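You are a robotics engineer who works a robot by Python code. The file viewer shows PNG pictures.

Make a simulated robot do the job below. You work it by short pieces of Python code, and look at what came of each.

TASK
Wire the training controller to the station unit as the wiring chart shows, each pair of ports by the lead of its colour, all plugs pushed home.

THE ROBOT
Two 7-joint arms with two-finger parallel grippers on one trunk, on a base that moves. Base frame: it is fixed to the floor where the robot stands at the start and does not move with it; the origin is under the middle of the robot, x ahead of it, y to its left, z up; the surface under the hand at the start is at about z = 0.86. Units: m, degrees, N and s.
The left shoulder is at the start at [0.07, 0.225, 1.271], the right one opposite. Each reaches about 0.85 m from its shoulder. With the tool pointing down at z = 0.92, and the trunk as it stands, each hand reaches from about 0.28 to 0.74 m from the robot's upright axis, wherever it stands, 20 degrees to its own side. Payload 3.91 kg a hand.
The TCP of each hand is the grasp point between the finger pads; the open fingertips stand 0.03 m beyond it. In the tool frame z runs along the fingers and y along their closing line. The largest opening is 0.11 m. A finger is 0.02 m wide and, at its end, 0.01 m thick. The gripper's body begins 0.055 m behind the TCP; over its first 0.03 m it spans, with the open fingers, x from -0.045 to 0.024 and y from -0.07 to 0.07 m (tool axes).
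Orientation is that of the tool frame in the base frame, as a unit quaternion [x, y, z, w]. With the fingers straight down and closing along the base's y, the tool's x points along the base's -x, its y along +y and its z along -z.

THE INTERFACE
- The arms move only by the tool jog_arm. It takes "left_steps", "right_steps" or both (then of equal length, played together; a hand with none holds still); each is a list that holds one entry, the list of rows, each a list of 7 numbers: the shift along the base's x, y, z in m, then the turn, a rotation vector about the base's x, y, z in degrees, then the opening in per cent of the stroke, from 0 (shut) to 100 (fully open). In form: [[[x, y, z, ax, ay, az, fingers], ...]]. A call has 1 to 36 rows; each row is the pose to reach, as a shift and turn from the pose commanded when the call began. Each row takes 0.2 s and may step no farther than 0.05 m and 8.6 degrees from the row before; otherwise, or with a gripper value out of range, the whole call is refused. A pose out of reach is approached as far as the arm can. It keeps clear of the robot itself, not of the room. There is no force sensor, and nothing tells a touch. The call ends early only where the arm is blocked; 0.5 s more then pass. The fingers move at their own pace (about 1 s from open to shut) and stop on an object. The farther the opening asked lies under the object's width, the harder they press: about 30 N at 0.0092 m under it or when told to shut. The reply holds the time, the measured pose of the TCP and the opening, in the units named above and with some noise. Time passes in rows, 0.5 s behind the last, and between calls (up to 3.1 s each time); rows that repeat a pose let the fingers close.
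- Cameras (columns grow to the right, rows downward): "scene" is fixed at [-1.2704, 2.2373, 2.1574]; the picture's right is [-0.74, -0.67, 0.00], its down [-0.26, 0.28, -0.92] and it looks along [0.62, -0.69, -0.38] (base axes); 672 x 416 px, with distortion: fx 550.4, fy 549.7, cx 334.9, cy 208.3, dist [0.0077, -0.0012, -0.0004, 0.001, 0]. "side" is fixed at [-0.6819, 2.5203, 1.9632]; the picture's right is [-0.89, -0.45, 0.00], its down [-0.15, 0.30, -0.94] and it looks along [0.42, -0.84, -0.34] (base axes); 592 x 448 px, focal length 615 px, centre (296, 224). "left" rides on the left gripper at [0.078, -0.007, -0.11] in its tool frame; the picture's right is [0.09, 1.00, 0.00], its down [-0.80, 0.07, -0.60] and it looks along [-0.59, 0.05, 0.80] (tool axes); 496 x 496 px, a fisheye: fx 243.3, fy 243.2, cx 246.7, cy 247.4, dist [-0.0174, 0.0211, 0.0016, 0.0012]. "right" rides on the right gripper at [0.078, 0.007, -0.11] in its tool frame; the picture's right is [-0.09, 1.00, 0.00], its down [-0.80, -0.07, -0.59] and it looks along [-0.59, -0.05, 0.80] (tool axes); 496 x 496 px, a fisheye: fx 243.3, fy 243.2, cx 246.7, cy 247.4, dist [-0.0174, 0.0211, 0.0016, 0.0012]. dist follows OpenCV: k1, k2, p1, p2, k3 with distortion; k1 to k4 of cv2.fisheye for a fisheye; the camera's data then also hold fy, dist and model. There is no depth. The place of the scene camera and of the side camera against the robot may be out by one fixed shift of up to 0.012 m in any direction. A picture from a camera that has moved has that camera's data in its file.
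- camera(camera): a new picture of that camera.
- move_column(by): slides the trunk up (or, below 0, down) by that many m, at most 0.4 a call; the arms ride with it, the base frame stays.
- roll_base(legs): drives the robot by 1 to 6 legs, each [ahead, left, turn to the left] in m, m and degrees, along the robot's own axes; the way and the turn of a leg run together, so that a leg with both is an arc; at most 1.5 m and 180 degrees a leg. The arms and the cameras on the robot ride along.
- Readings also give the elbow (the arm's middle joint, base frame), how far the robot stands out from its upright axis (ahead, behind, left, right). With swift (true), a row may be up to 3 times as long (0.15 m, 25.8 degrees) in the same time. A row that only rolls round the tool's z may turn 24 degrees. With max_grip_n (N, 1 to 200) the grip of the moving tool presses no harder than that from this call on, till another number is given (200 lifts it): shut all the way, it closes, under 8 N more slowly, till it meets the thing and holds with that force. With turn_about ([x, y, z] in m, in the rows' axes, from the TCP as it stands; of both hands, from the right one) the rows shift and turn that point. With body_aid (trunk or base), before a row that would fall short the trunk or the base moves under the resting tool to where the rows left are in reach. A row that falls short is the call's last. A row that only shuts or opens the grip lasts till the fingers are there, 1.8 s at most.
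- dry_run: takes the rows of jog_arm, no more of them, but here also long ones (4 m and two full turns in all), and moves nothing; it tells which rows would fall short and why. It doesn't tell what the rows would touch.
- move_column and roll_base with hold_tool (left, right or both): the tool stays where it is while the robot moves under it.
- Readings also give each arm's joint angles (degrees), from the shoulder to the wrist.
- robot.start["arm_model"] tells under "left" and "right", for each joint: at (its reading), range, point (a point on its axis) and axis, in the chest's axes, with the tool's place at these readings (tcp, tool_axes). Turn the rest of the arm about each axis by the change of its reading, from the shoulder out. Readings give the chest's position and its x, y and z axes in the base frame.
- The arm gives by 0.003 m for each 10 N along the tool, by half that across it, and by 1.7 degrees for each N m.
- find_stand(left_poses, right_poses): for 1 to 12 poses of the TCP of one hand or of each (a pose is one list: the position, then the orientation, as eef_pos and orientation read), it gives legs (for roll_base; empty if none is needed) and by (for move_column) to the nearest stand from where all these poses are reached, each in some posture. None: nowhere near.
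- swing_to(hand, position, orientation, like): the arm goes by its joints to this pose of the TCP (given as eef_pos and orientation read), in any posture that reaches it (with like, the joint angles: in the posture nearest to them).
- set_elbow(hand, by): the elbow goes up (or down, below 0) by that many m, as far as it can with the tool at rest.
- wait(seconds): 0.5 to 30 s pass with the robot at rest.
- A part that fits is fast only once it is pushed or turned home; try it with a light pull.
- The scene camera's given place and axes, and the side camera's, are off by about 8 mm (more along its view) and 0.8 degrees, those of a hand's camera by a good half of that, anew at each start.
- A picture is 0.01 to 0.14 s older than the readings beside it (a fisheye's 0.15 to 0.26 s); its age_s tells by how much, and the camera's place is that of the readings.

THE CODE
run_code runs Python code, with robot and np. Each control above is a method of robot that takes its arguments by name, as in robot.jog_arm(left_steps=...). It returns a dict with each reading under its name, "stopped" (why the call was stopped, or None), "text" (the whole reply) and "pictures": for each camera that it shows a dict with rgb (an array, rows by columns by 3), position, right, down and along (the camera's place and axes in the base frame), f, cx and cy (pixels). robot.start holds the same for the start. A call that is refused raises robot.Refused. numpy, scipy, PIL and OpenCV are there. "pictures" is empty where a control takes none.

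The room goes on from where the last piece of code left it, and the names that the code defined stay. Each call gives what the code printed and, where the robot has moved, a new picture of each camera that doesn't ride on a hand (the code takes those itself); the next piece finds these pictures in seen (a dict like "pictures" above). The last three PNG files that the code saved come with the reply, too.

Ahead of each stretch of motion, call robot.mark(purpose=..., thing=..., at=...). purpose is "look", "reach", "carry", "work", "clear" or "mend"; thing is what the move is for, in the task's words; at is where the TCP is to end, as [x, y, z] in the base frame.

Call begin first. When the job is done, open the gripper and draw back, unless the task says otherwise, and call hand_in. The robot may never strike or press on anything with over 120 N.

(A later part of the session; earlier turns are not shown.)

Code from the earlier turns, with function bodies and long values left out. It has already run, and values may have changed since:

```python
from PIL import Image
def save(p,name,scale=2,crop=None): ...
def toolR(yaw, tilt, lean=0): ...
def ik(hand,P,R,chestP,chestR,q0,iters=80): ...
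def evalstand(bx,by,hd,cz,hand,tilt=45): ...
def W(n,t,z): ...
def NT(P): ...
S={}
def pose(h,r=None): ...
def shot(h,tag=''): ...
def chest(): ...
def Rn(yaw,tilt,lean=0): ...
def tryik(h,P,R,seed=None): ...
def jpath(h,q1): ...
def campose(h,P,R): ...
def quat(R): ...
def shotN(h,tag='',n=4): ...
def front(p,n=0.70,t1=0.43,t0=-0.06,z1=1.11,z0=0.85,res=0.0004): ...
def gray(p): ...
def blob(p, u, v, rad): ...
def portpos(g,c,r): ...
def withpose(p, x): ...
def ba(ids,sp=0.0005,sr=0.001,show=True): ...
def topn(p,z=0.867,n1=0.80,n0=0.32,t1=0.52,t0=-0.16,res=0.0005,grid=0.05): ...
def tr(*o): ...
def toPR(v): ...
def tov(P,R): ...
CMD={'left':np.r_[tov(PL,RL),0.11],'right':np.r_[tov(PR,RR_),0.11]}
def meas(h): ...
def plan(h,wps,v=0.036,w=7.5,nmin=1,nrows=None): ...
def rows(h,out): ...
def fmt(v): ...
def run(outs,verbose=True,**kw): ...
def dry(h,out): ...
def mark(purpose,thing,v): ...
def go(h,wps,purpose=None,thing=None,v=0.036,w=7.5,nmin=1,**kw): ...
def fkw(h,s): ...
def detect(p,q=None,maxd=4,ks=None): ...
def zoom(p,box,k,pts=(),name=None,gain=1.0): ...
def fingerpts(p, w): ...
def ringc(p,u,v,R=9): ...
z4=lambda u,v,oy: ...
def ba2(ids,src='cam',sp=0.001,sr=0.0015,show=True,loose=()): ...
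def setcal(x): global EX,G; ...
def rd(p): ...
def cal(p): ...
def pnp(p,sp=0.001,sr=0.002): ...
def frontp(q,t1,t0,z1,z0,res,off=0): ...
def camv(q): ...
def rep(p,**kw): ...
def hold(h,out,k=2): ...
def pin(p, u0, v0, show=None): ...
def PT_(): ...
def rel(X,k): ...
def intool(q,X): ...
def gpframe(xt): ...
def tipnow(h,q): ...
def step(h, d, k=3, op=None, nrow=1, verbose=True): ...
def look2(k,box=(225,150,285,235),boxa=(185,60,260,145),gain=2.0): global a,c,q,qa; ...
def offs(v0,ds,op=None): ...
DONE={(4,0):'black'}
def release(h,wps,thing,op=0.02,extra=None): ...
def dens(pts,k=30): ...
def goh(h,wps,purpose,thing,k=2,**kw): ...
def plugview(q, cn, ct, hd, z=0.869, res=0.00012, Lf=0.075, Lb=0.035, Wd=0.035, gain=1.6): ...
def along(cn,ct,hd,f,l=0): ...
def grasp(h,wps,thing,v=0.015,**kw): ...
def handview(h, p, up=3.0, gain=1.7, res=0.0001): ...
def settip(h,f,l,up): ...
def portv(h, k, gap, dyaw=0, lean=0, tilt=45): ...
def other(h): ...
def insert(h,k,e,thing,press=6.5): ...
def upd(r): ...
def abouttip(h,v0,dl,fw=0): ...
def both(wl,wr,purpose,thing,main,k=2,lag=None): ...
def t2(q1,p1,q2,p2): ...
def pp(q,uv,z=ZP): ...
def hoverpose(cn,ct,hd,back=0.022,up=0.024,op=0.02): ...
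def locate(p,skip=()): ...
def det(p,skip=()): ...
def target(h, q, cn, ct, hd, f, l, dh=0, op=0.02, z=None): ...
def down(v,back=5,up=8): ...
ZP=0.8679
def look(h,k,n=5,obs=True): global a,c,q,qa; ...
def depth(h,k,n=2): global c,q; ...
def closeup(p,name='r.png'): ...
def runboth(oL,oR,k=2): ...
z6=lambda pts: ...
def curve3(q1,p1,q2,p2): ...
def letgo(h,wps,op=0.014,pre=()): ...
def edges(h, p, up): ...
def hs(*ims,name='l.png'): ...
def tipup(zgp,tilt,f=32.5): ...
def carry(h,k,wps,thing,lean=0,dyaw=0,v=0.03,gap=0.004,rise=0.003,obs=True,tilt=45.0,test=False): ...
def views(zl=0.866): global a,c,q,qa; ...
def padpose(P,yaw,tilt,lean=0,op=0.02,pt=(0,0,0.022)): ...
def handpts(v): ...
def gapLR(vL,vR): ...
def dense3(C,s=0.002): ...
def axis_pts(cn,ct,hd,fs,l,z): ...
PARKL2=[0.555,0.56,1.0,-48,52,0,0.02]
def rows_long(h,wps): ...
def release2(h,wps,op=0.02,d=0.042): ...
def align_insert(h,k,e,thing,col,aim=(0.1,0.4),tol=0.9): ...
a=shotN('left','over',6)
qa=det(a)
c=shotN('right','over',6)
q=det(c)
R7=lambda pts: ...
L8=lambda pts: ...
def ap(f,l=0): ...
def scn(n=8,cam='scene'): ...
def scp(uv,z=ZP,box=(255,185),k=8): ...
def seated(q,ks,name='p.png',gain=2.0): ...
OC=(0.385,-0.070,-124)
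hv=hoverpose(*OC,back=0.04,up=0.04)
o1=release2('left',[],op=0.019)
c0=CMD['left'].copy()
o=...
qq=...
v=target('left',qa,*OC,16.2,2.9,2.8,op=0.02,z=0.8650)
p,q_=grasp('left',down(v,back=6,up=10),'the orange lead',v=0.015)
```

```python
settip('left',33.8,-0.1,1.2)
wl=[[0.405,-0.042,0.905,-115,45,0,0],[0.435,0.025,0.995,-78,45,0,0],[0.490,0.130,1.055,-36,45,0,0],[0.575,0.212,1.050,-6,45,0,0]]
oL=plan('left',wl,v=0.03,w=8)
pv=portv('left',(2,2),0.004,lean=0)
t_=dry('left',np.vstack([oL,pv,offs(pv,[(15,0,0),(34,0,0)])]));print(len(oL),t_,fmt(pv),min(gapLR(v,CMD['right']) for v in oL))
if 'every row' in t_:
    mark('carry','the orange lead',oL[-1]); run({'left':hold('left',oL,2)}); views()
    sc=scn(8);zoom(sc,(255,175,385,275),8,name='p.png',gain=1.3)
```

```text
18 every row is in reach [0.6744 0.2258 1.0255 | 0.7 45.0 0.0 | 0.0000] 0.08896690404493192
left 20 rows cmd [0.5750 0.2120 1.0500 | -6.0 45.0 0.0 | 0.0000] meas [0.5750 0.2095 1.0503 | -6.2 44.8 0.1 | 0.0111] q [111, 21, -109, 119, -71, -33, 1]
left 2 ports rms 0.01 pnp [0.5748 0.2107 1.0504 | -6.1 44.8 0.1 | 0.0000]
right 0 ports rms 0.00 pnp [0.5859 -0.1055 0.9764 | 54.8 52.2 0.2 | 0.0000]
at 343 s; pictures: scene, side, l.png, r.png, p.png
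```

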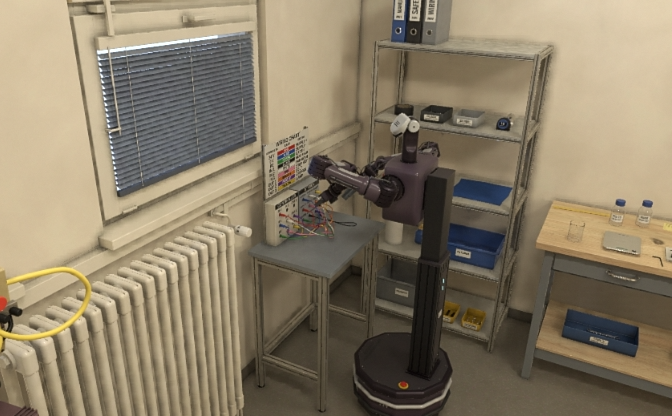

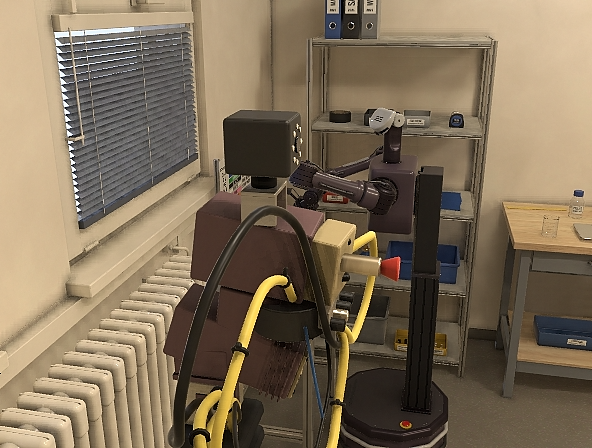

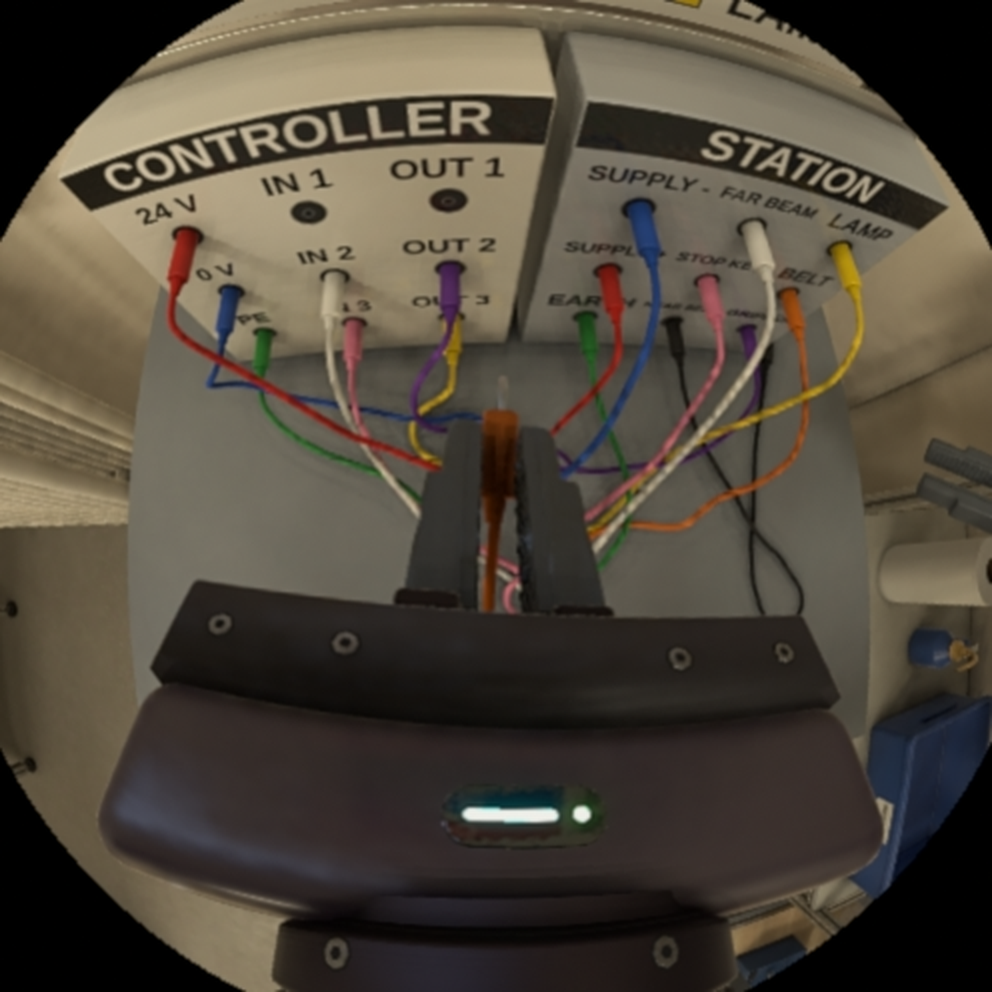

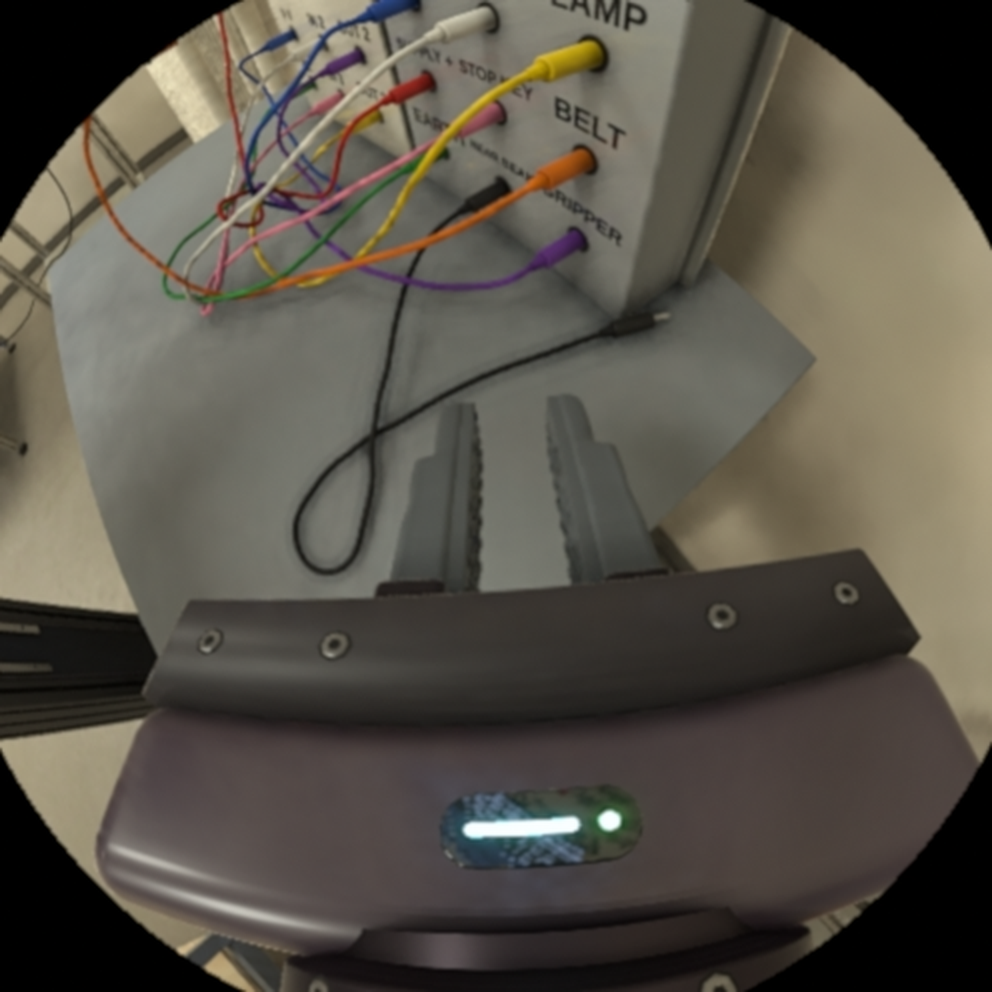

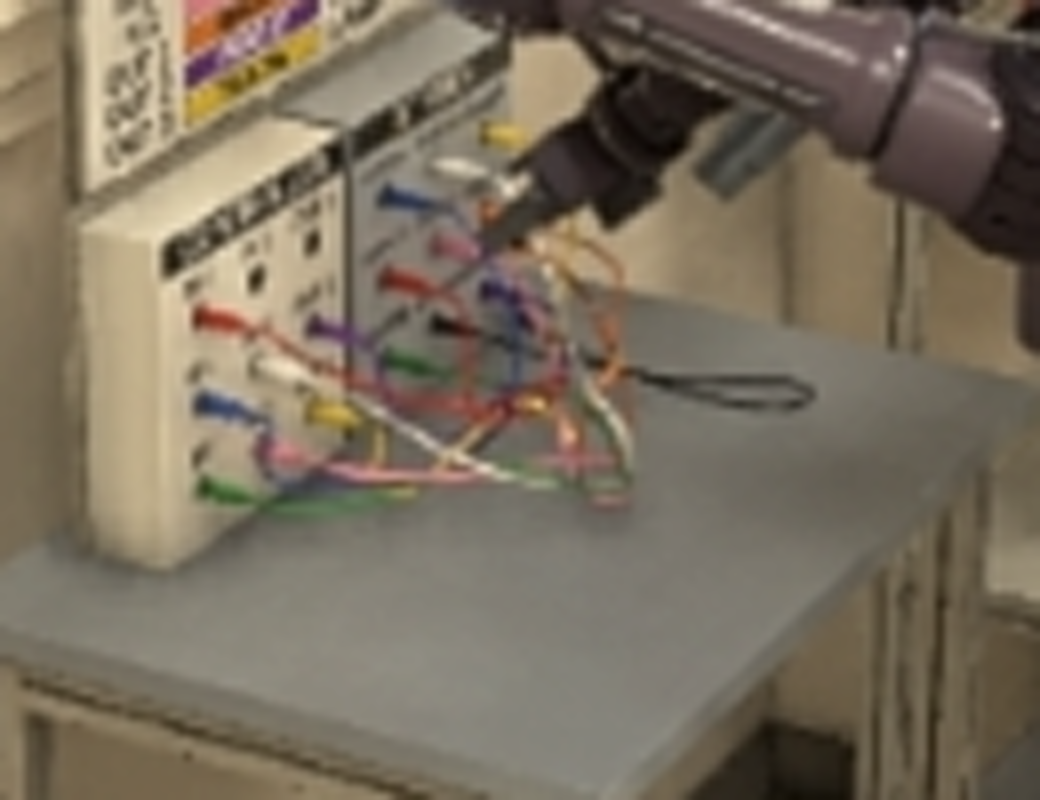

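```python
Image.fromarray(handview('left',a,1.2)).save('p.png')
pv=portv('left',(2,2),0.004,lean=0)+[0,0.0013,-0.0003,0,0,0,0]
o=plan('left',[[0.625,0.223,1.036,-1,45,0,0],pv+[-0.02,0,0.002,0,0,0,0],pv],v=0.022)
t_=dry('left',np.vstack([o,offs(pv,[(15,0,0),(34,0,0)])]));print(len(o),t_)
if 'every row' in t_:
    mark('carry','the orange lead',o[-1]);run({'left':hold('left',o,2)});e=look('left',(2,2),obs=False);save(c,'l.png')
```

```text
7 every row is in reach
left 9 rows cmd [0.6744 0.2271 1.0252 | 0.7 45.0 0.0 | 0.0000] meas [0.6738 0.2264 1.0274 | 0.6 44.5 0.1 | 0.0111] q [107, 18, -114, 98, -61, -30, -11]
tip [-4.86  0.43  1.49] [0.6735 0.2263 1.0273 | 0.5 44.5 0.0 | 0.0000] 1 ports rms 0.00
at 345 s; pictures: scene, side, p.png, r.png, l.png
```

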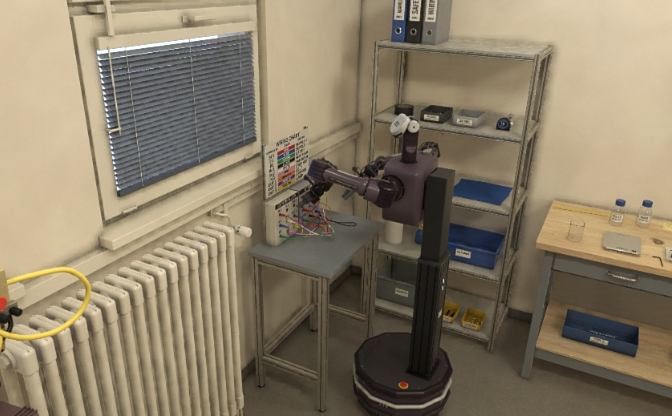

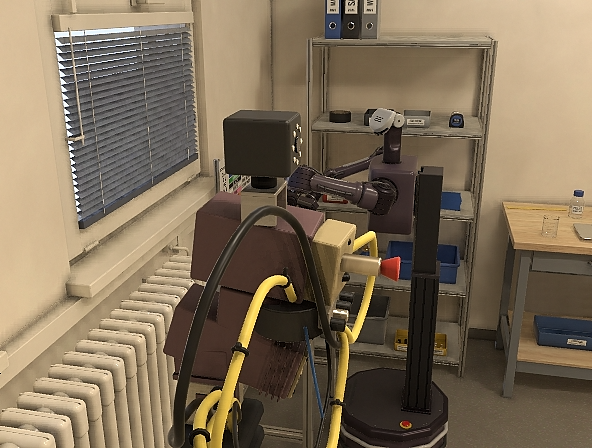

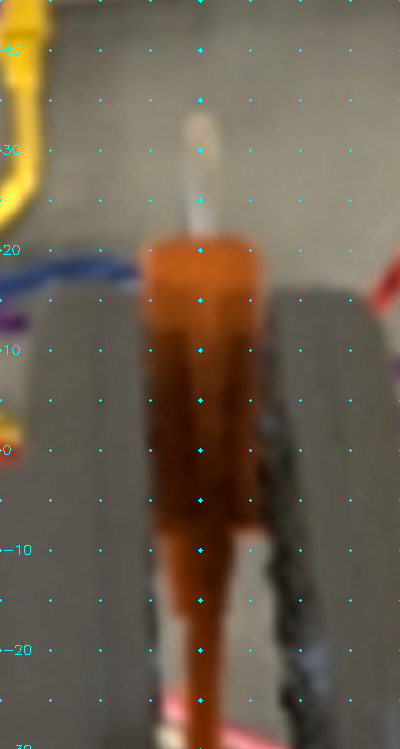

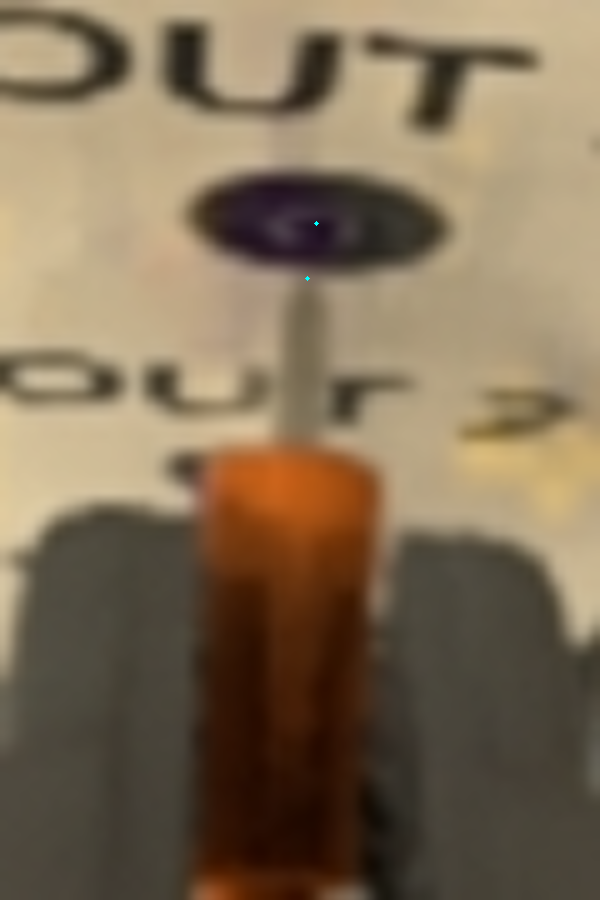

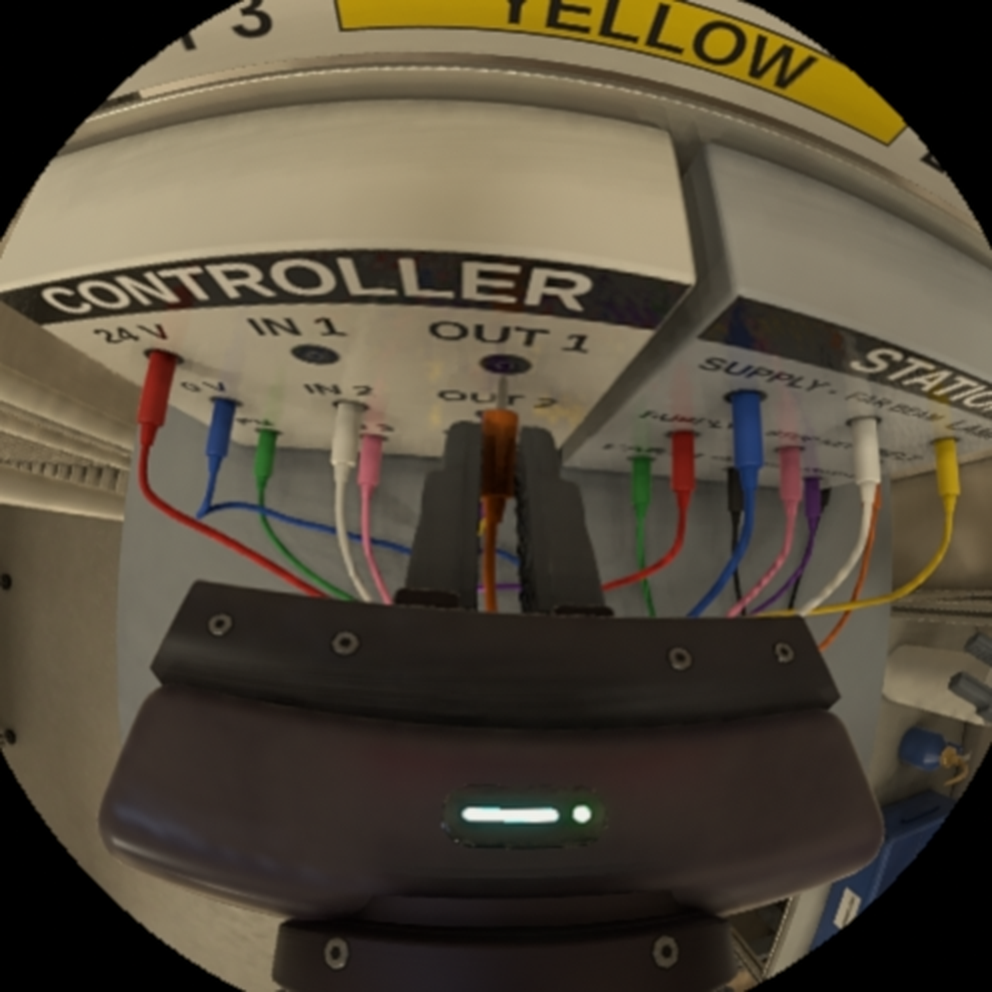

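```python
settip('left',33.6,-0.1,1.2)
o=offs(CMD['left'],[(2.5,-0.2,-0.5)]);mark('work','the orange lead',offs(o[0],[(16.7,0,0)])[0]);run({'left':hold('left',o,2)})
e=look('left',(2,2),obs=False);d=e-[0,0.1,0.4]
if np.hypot(d[1],d[2])<1.1:
    ok=insert('left',(2,2),d*np.array([1,0.6,0.6]),'the orange lead');print(ok); seated(q,[(0,2),(2,2),(3,2)],gain=1.7); views()
```

```text
left 3 rows cmd [0.6769 0.2269 1.0247 | 0.7 45.0 0.0 | 0.0000] meas [0.6774 0.2250 1.0249 | 0.6 44.5 0.1 | 0.0111] q [107, 18, -114, 98, -61, -30, -12]
tip [-1.49  0.41 -0.52] [0.6771 0.2263 1.0253 | 0.5 44.5 0.1 | 0.0000] 1 ports rms 0.00
left 5 rows cmd [0.6854 0.2268 1.0252 | 0.7 45.0 0.0 | 0.0000] meas [0.6822 0.2260 1.0253 | 0.6 44.2 0.1 | 0.0111] q [107, 18, -114, 96, -60, -29, -13]
  tip [ 3.63  0.51 -0.48] 1 ports rms 0.00 tilt 44.2
left 5 rows cmd [0.6992 0.2270 1.0252 | 0.7 45.0 0.0 | 0.0000] meas [0.6923 0.2255 1.0261 | 0.6 43.8 0.4 | 0.0111] q [106, 17, -114, 93, -59, -28, -16]
  tip [1.381e+01 1.000e-02 9.000e-02] 1 ports rms 0.00 tilt 43.8
left 3 rows cmd [0.6907 0.2269 1.0252 | 0.7 45.0 0.0 | 0.0000] meas [0.6923 0.2255 1.0258 | 0.9 44.6 0.3 | 0.0111] q [106, 17, -114, 94, -60, -29, -14]
  tip [1.402e+01 1.000e-02 2.400e-01] 1 ports rms 0.00 tilt 44.6
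holds
True
left 1 ports rms 0.00 pnp [0.6926 0.2259 1.0260 | 0.9 44.6 0.3 | 0.0000]
right 0 ports rms 0.00 pnp [0.5858 -0.1058 0.9750 | 54.7 52.1 0.4 | 0.0000]
at 348 s; pictures: scene, side, p.png, l.png, r.png
```

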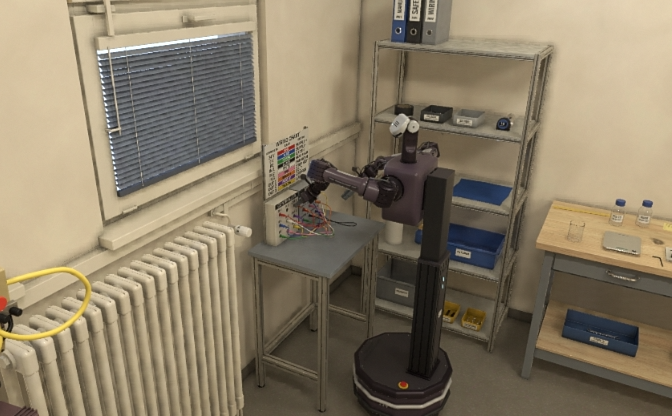

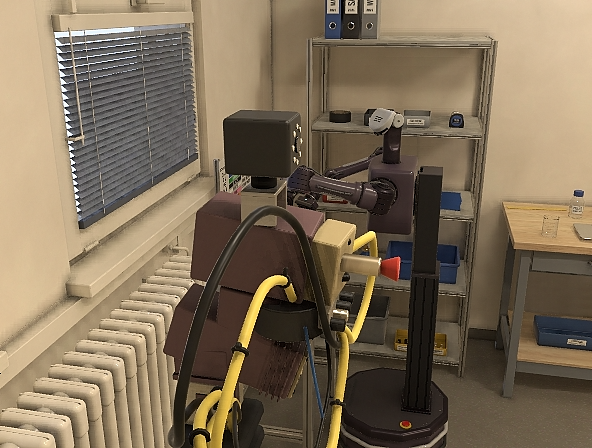

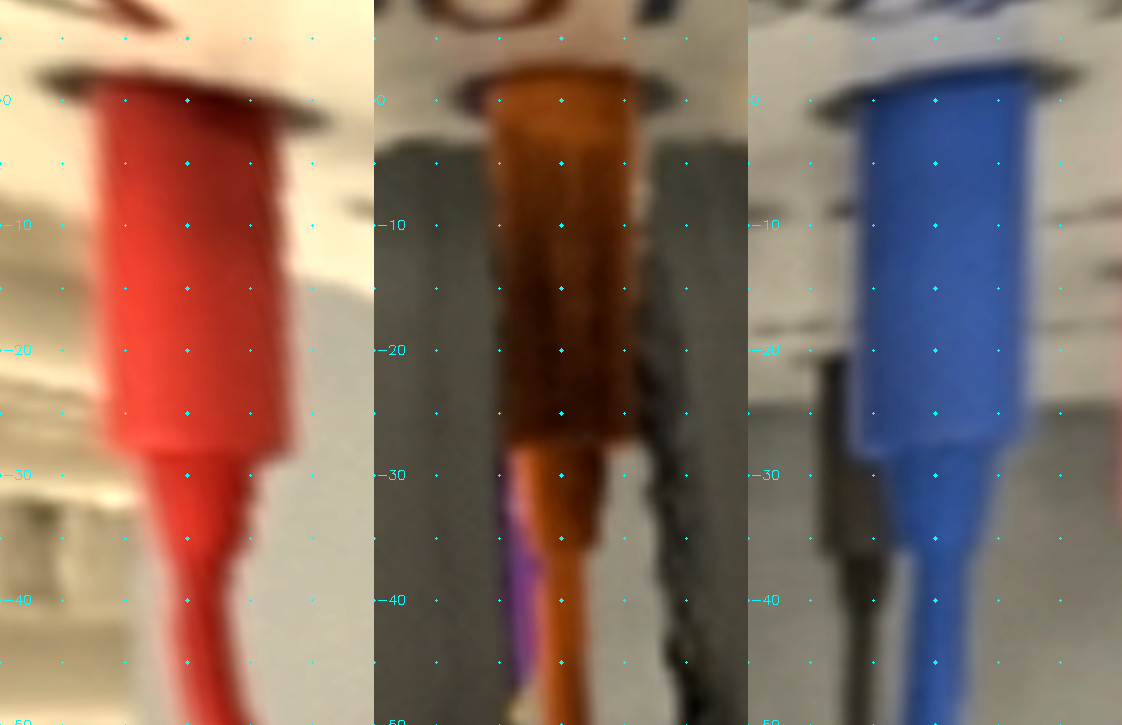

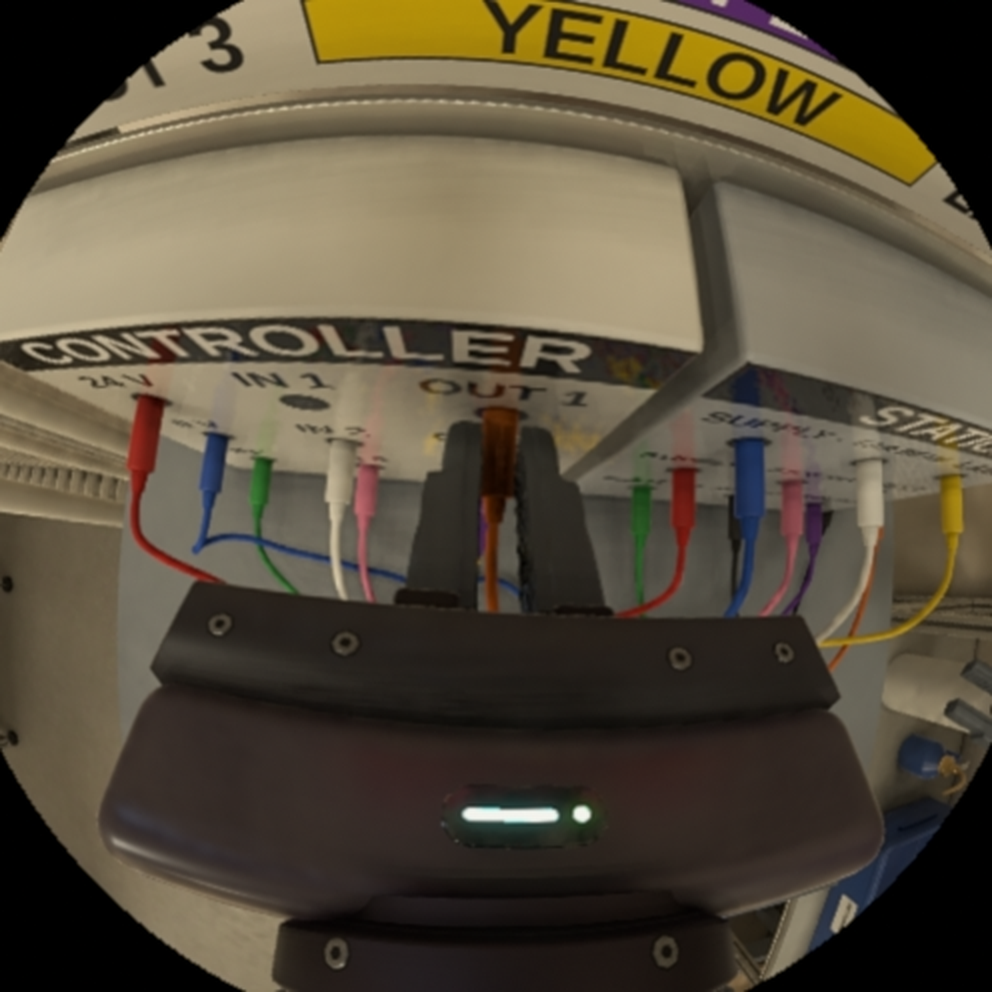

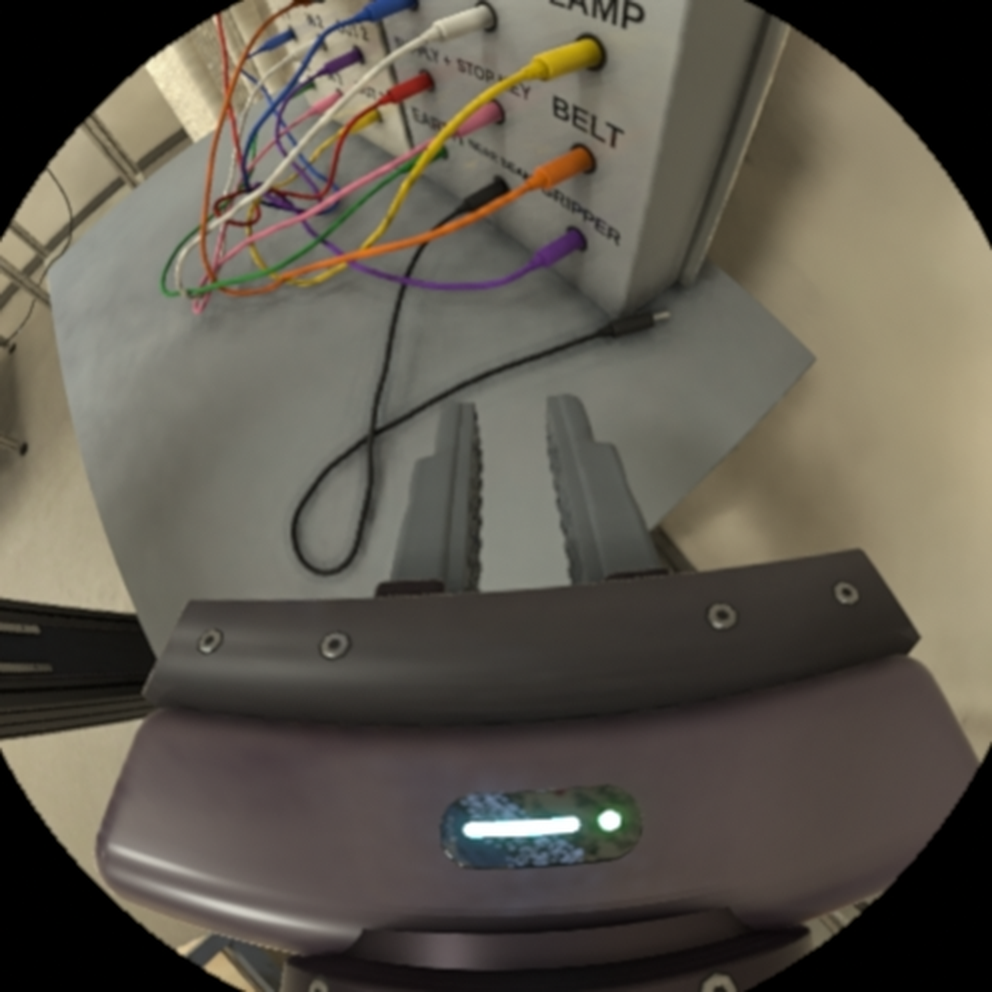

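```python
DONE[(2,2)]='orange'
cr=shotN('right','obs',10);qr=det(cr)
im=topn(qr,z=0.8655,n1=0.80,n0=0.40,t1=0.22,t0=-0.16,res=0.0004); Image.fromarray(np.clip(im*1.3,0,255).astype(np.uint8)).save('p.png')
zoom(cr,(160,190,220,245),14,name='l.png',gain=2.2)
zoom(cr,(280,120,360,190),12,name='r.png',gain=1.8)
```

```text
right 0 ports rms 0.00 pnp [0.5858 -0.1058 0.9750 | 54.7 52.1 0.4 | 0.0000]
at 348 s; pictures: p.png, l.png, r.png
```

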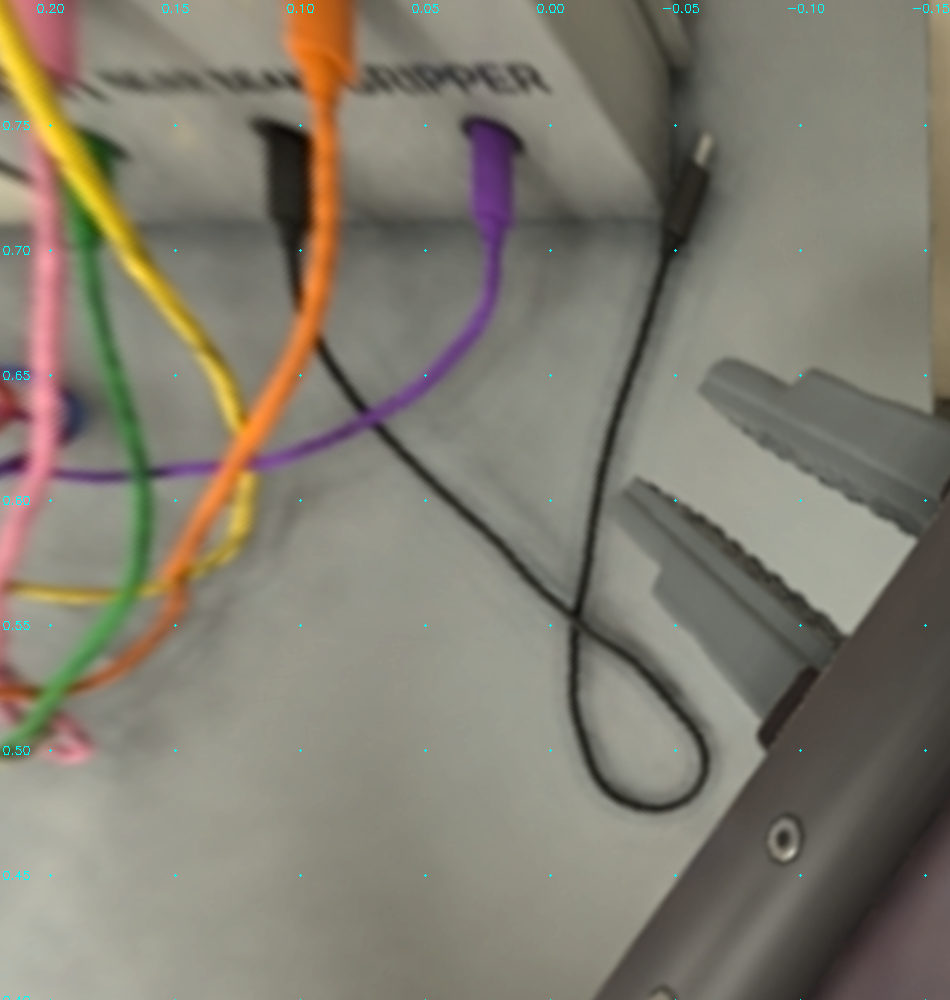

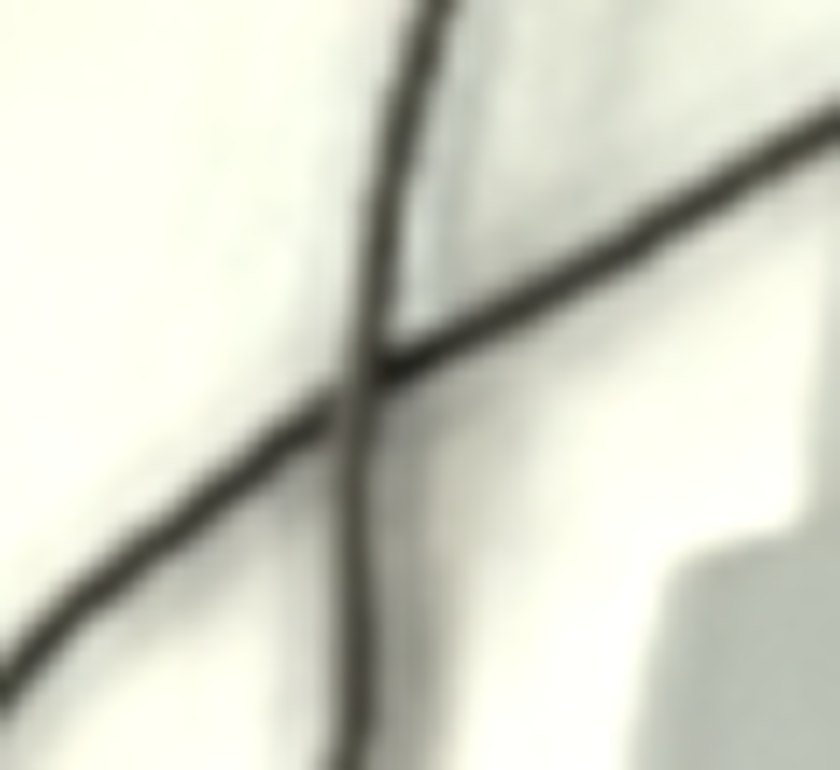

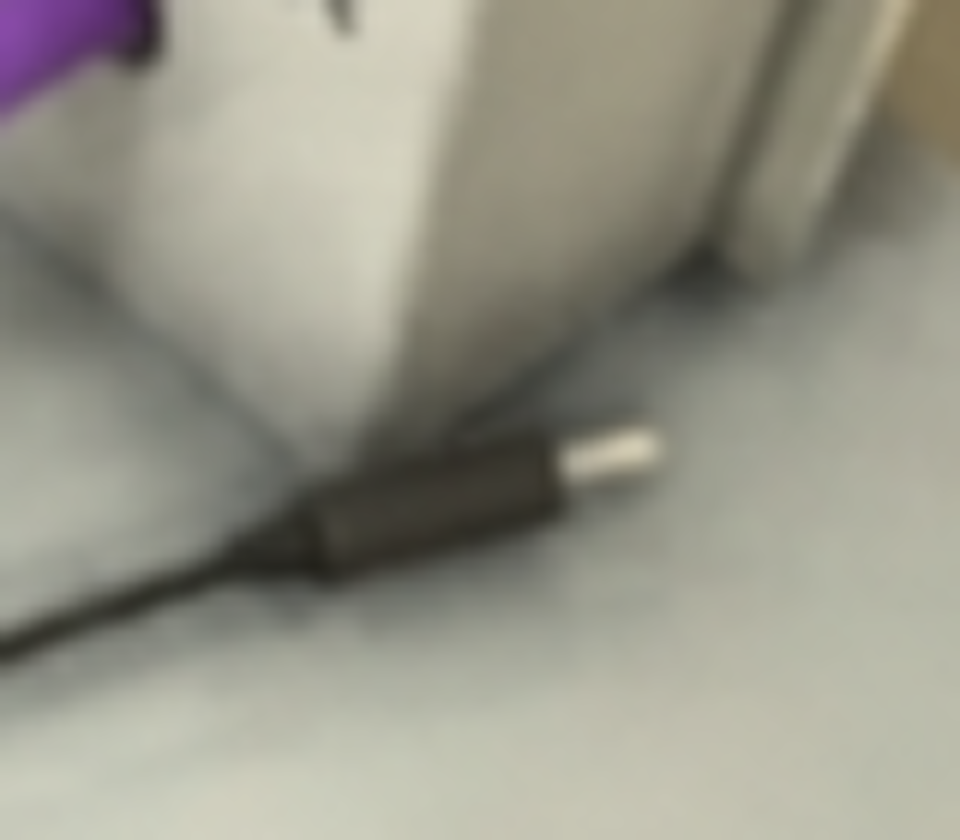

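```python
BC=(0.525,-0.0095,0)
o1=release2('left',[],op=0.019)
c0=CMD['left'].copy();CMD['left']=o1[-1].copy()
oL=plan('left',[[0.60,0.275,1.078,-5,46,0,0.02],[0.56,0.42,1.055,-27,49,0,0.02],PARKL2])
CMD['left']=c0
print(len(oL),dry('left',np.vstack([o1,oL])))
hvB=[0.508,-0.0095,0.893,0,45,0,0.013]
oR=plan('right',[[0.535,-0.06,0.945,26,48,0,0.016],hvB],v=0.025,w=6)
seq=[[0.525,-0.0095,0.865,0,45,0,0.001],[0.505,0.0,0.95,15,45,0,0.001],[0.49,0.035,1.06,55,45,0,0.001],[0.465,0.09,1.09,95,45,0,0.001],[0.465,0.03,0.99,95,45,0,0.001],[0.47,-0.075,0.868,92,45,0,0.001],[0.465,0.10,0.8655,90,45,0,0.02]]
print(len(oR),dry('right',np.vstack([oR,seq]))[:700])
qq=S['right_joint angles']
for v in seq: qq=tryik('right',*toPR(v),seed=qq)
print([round(gapLR(PARKL2,v),3) for v in seq])
```

```text
13 every row is in reach
11 every row is in reach
right [ 39  65 -85 124   2 -59 -94] err 0.0000 margin 20 elbow [ 0.22 -0.31  1.16]
right [ 38  77 -66 137 -26 -46 -83] err 0.0000 margin 7 elbow [ 0.19 -0.33  1.21]
right [ 54  83 -52 136 -49   1 -93] err 0.0000 margin 8 elbow [ 0.18 -0.34  1.25]
right [  89   67  -82  122  -59   30 -119] err 0.0000 margin 22 elbow [ 0.27 -0.31  1.27]
right [  78   74  -87  116  -55   28 -138] err 0.0000 margin 28 elbow [ 0.23 -0.32  1.25]
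right [  69   75  -99   96  -47   34 -158] err 0.0000 margin 14 elbow [ 0.22 -0.33  1.23]
right [  61   60  -92  108  -38   12 -138] err 0.0000 margin 34 elbow [ 0.28 -0.29  1.19]
[np.float64(0.485), np.float64(0.49), np.float64(0.482), np.float64(0.439), np.float64(0.49), np.float64(0.609), np.float64(0.442)]
at 348 s; pictures: scene, side
```

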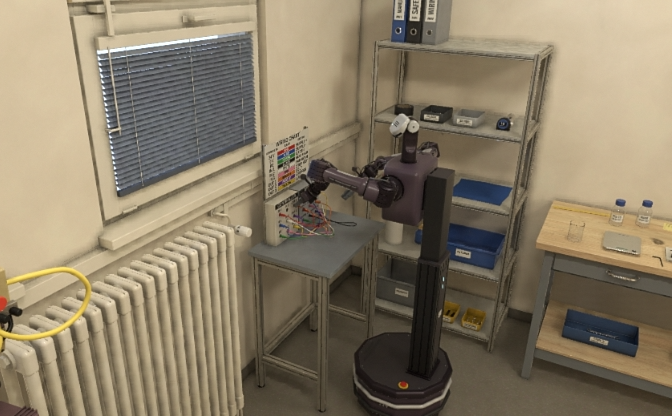

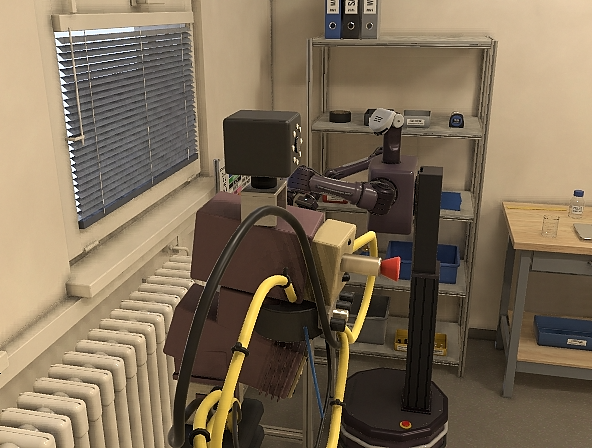

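```python
mark('clear','the orange lead',o1[-1]); run({'left':o1})
mark('reach','the black lead',oR[-1]); runboth(oL,oR); views()
Image.fromarray(plugview(q,*BC,z=0.8652,Lf=0.06,Lb=0.035)).save('p.png')
```

```text
left 5 rows cmd [0.6628 0.2265 1.0579 | 0.7 45.0 0.0 | 0.0190] meas [0.6624 0.2255 1.0591 | 0.9 44.6 0.2 | 0.0189] q [110, 19, -110, 101, -67, -28, -9]
left 15 rows cmd [0.5550 0.5600 1.0000 | -48.0 52.0 0.0 | 0.0200] meas [0.5552 0.5595 1.0011 | -48.0 51.8 0.4 | 0.0195] q [108, 98, -120, 104, -37, 27, -123]
right 15 rows cmd [0.5080 -0.0095 0.8930 | 0.0 45.0 0.0 | 0.0130] meas [0.5083 -0.0095 0.8929 | 0.2 45.1 0.0 | 0.0138] q [61, 70, -105, 131, -3, -60, -82]
left 1 ports rms 0.01 pnp [0.5560 0.5605 1.0002 | -48.0 51.8 0.4 | 0.0000]
right 0 ports rms 0.00 pnp [0.5083 -0.0095 0.8929 | 0.2 45.1 0.1 | 0.0000]
at 354 s; pictures: scene, side, l.png, r.png, p.png
```

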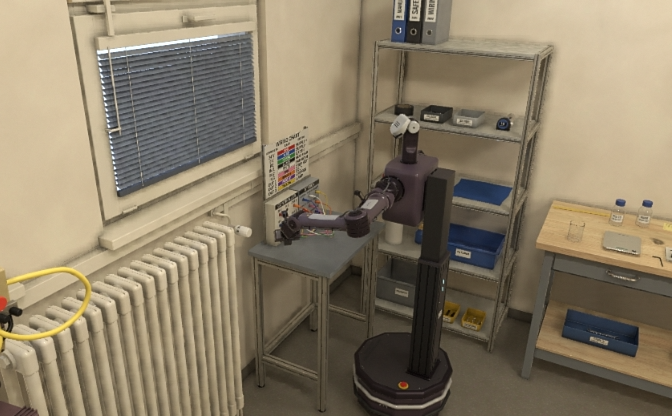

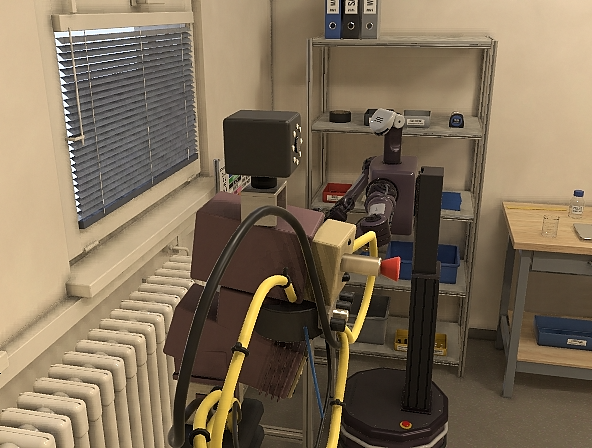

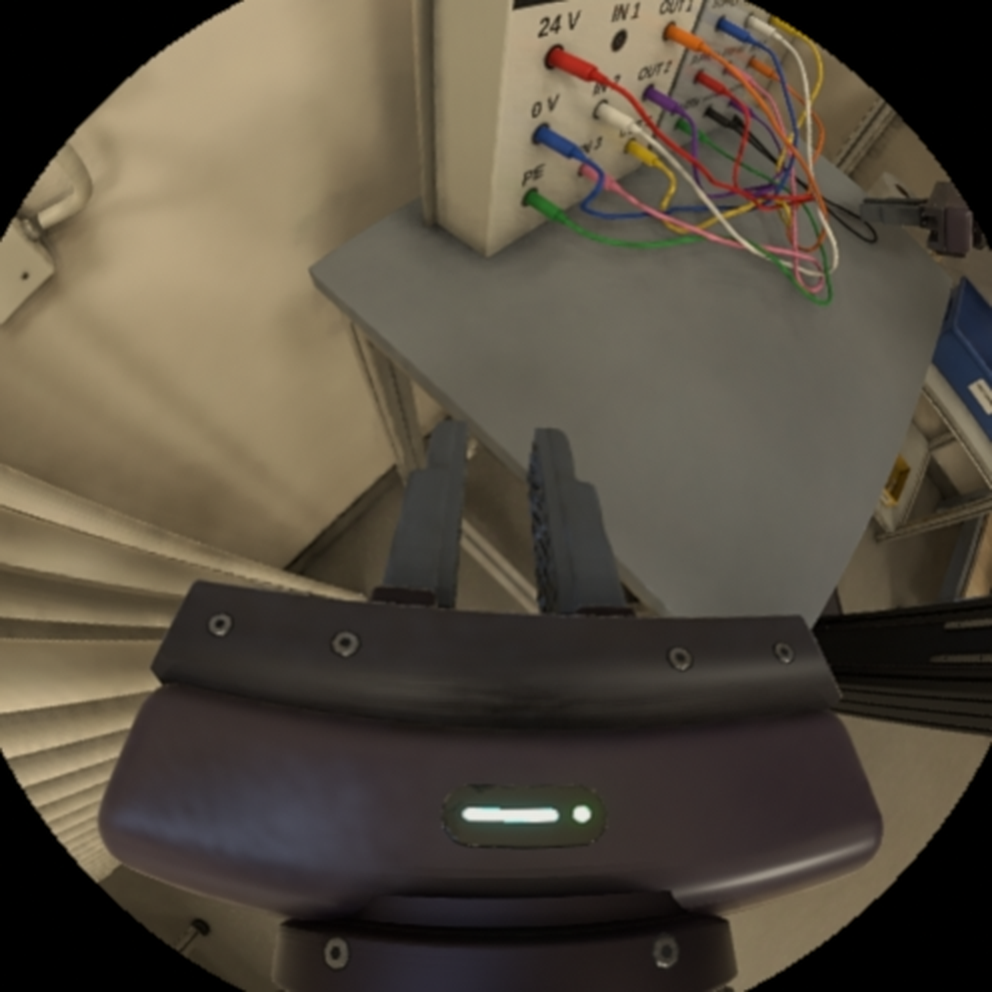

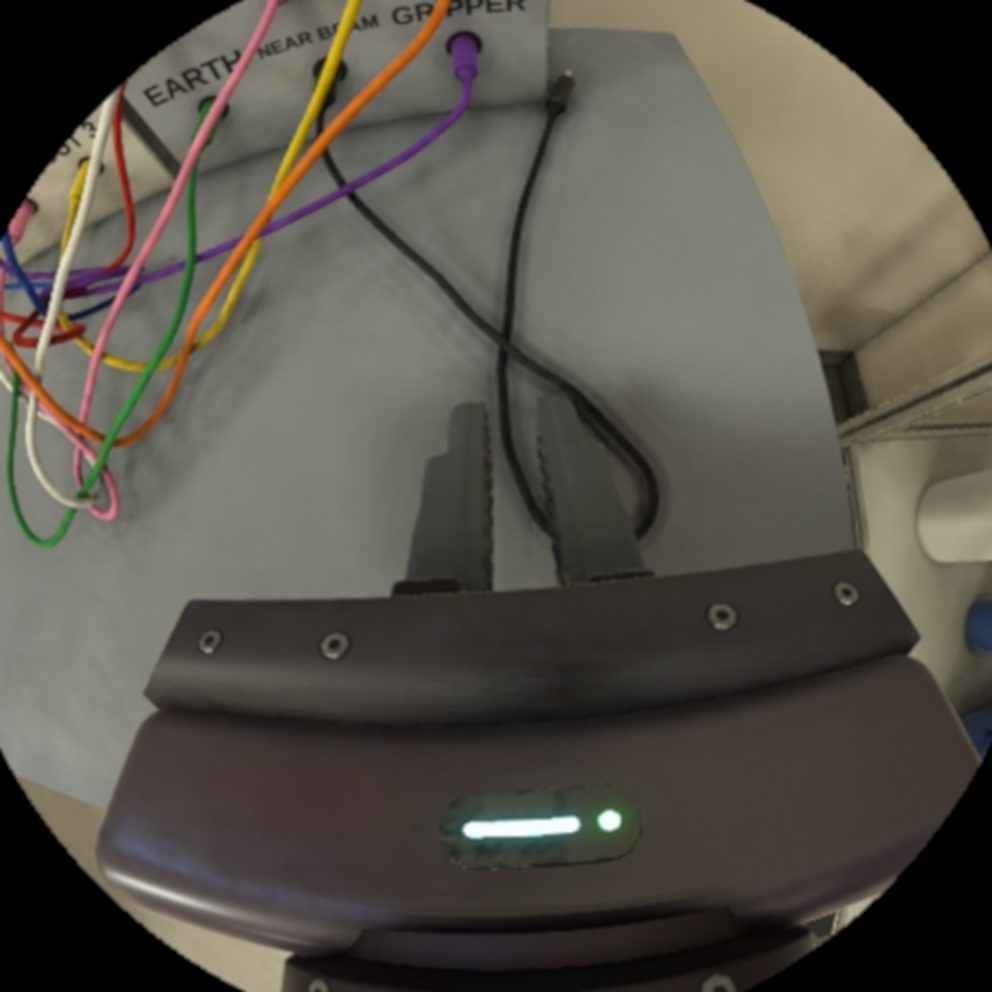

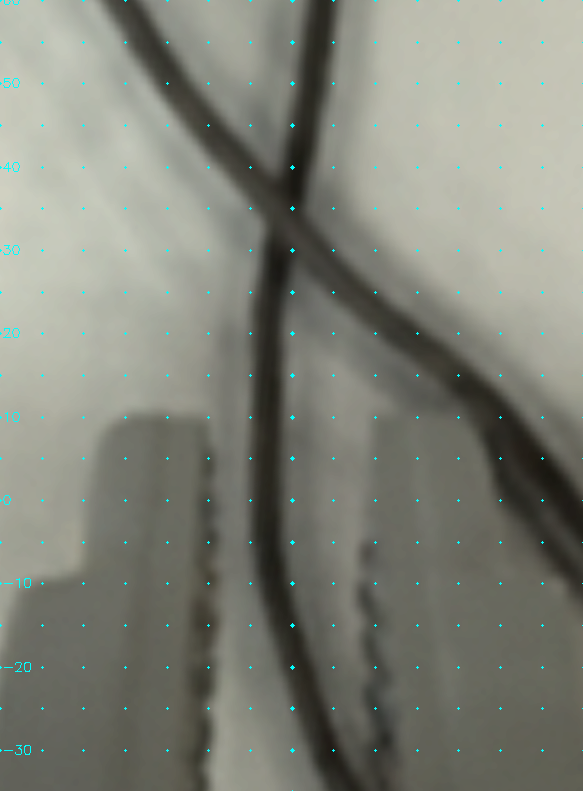

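```python
n1,t1=along(*BC,7,3.0);v=np.array([n1,t1,0.8645,0,45,0,0.012])
o=plan('right',down(v,back=6,up=9),v=0.015,nmin=4);cl=o[-1].copy();cl[6]=0.001
mark('reach','the black lead',cl);run({'right':np.vstack([o,o[-1:],[cl]])});views()
Image.fromarray(handview('right',c,0.0)).save('p.png')
```

```text
right 7 rows cmd [0.5320 -0.0065 0.8645 | 0.0 45.0 0.0 | 0.0010] meas [0.5307 -0.0055 0.8656 | 0.1 45.1 -0.1 | 0.0015] q [60, 64, -105, 124, -2, -58, -82]
left 1 ports rms 0.00 pnp [0.5545 0.5617 1.0005 | -48.1 51.8 0.3 | 0.0000]
right 0 ports rms 0.00 pnp [0.5306 -0.0056 0.8656 | 0.2 45.1 -0.0 | 0.0000]
at 356 s; pictures: scene, side, l.png, r.png, p.png
```

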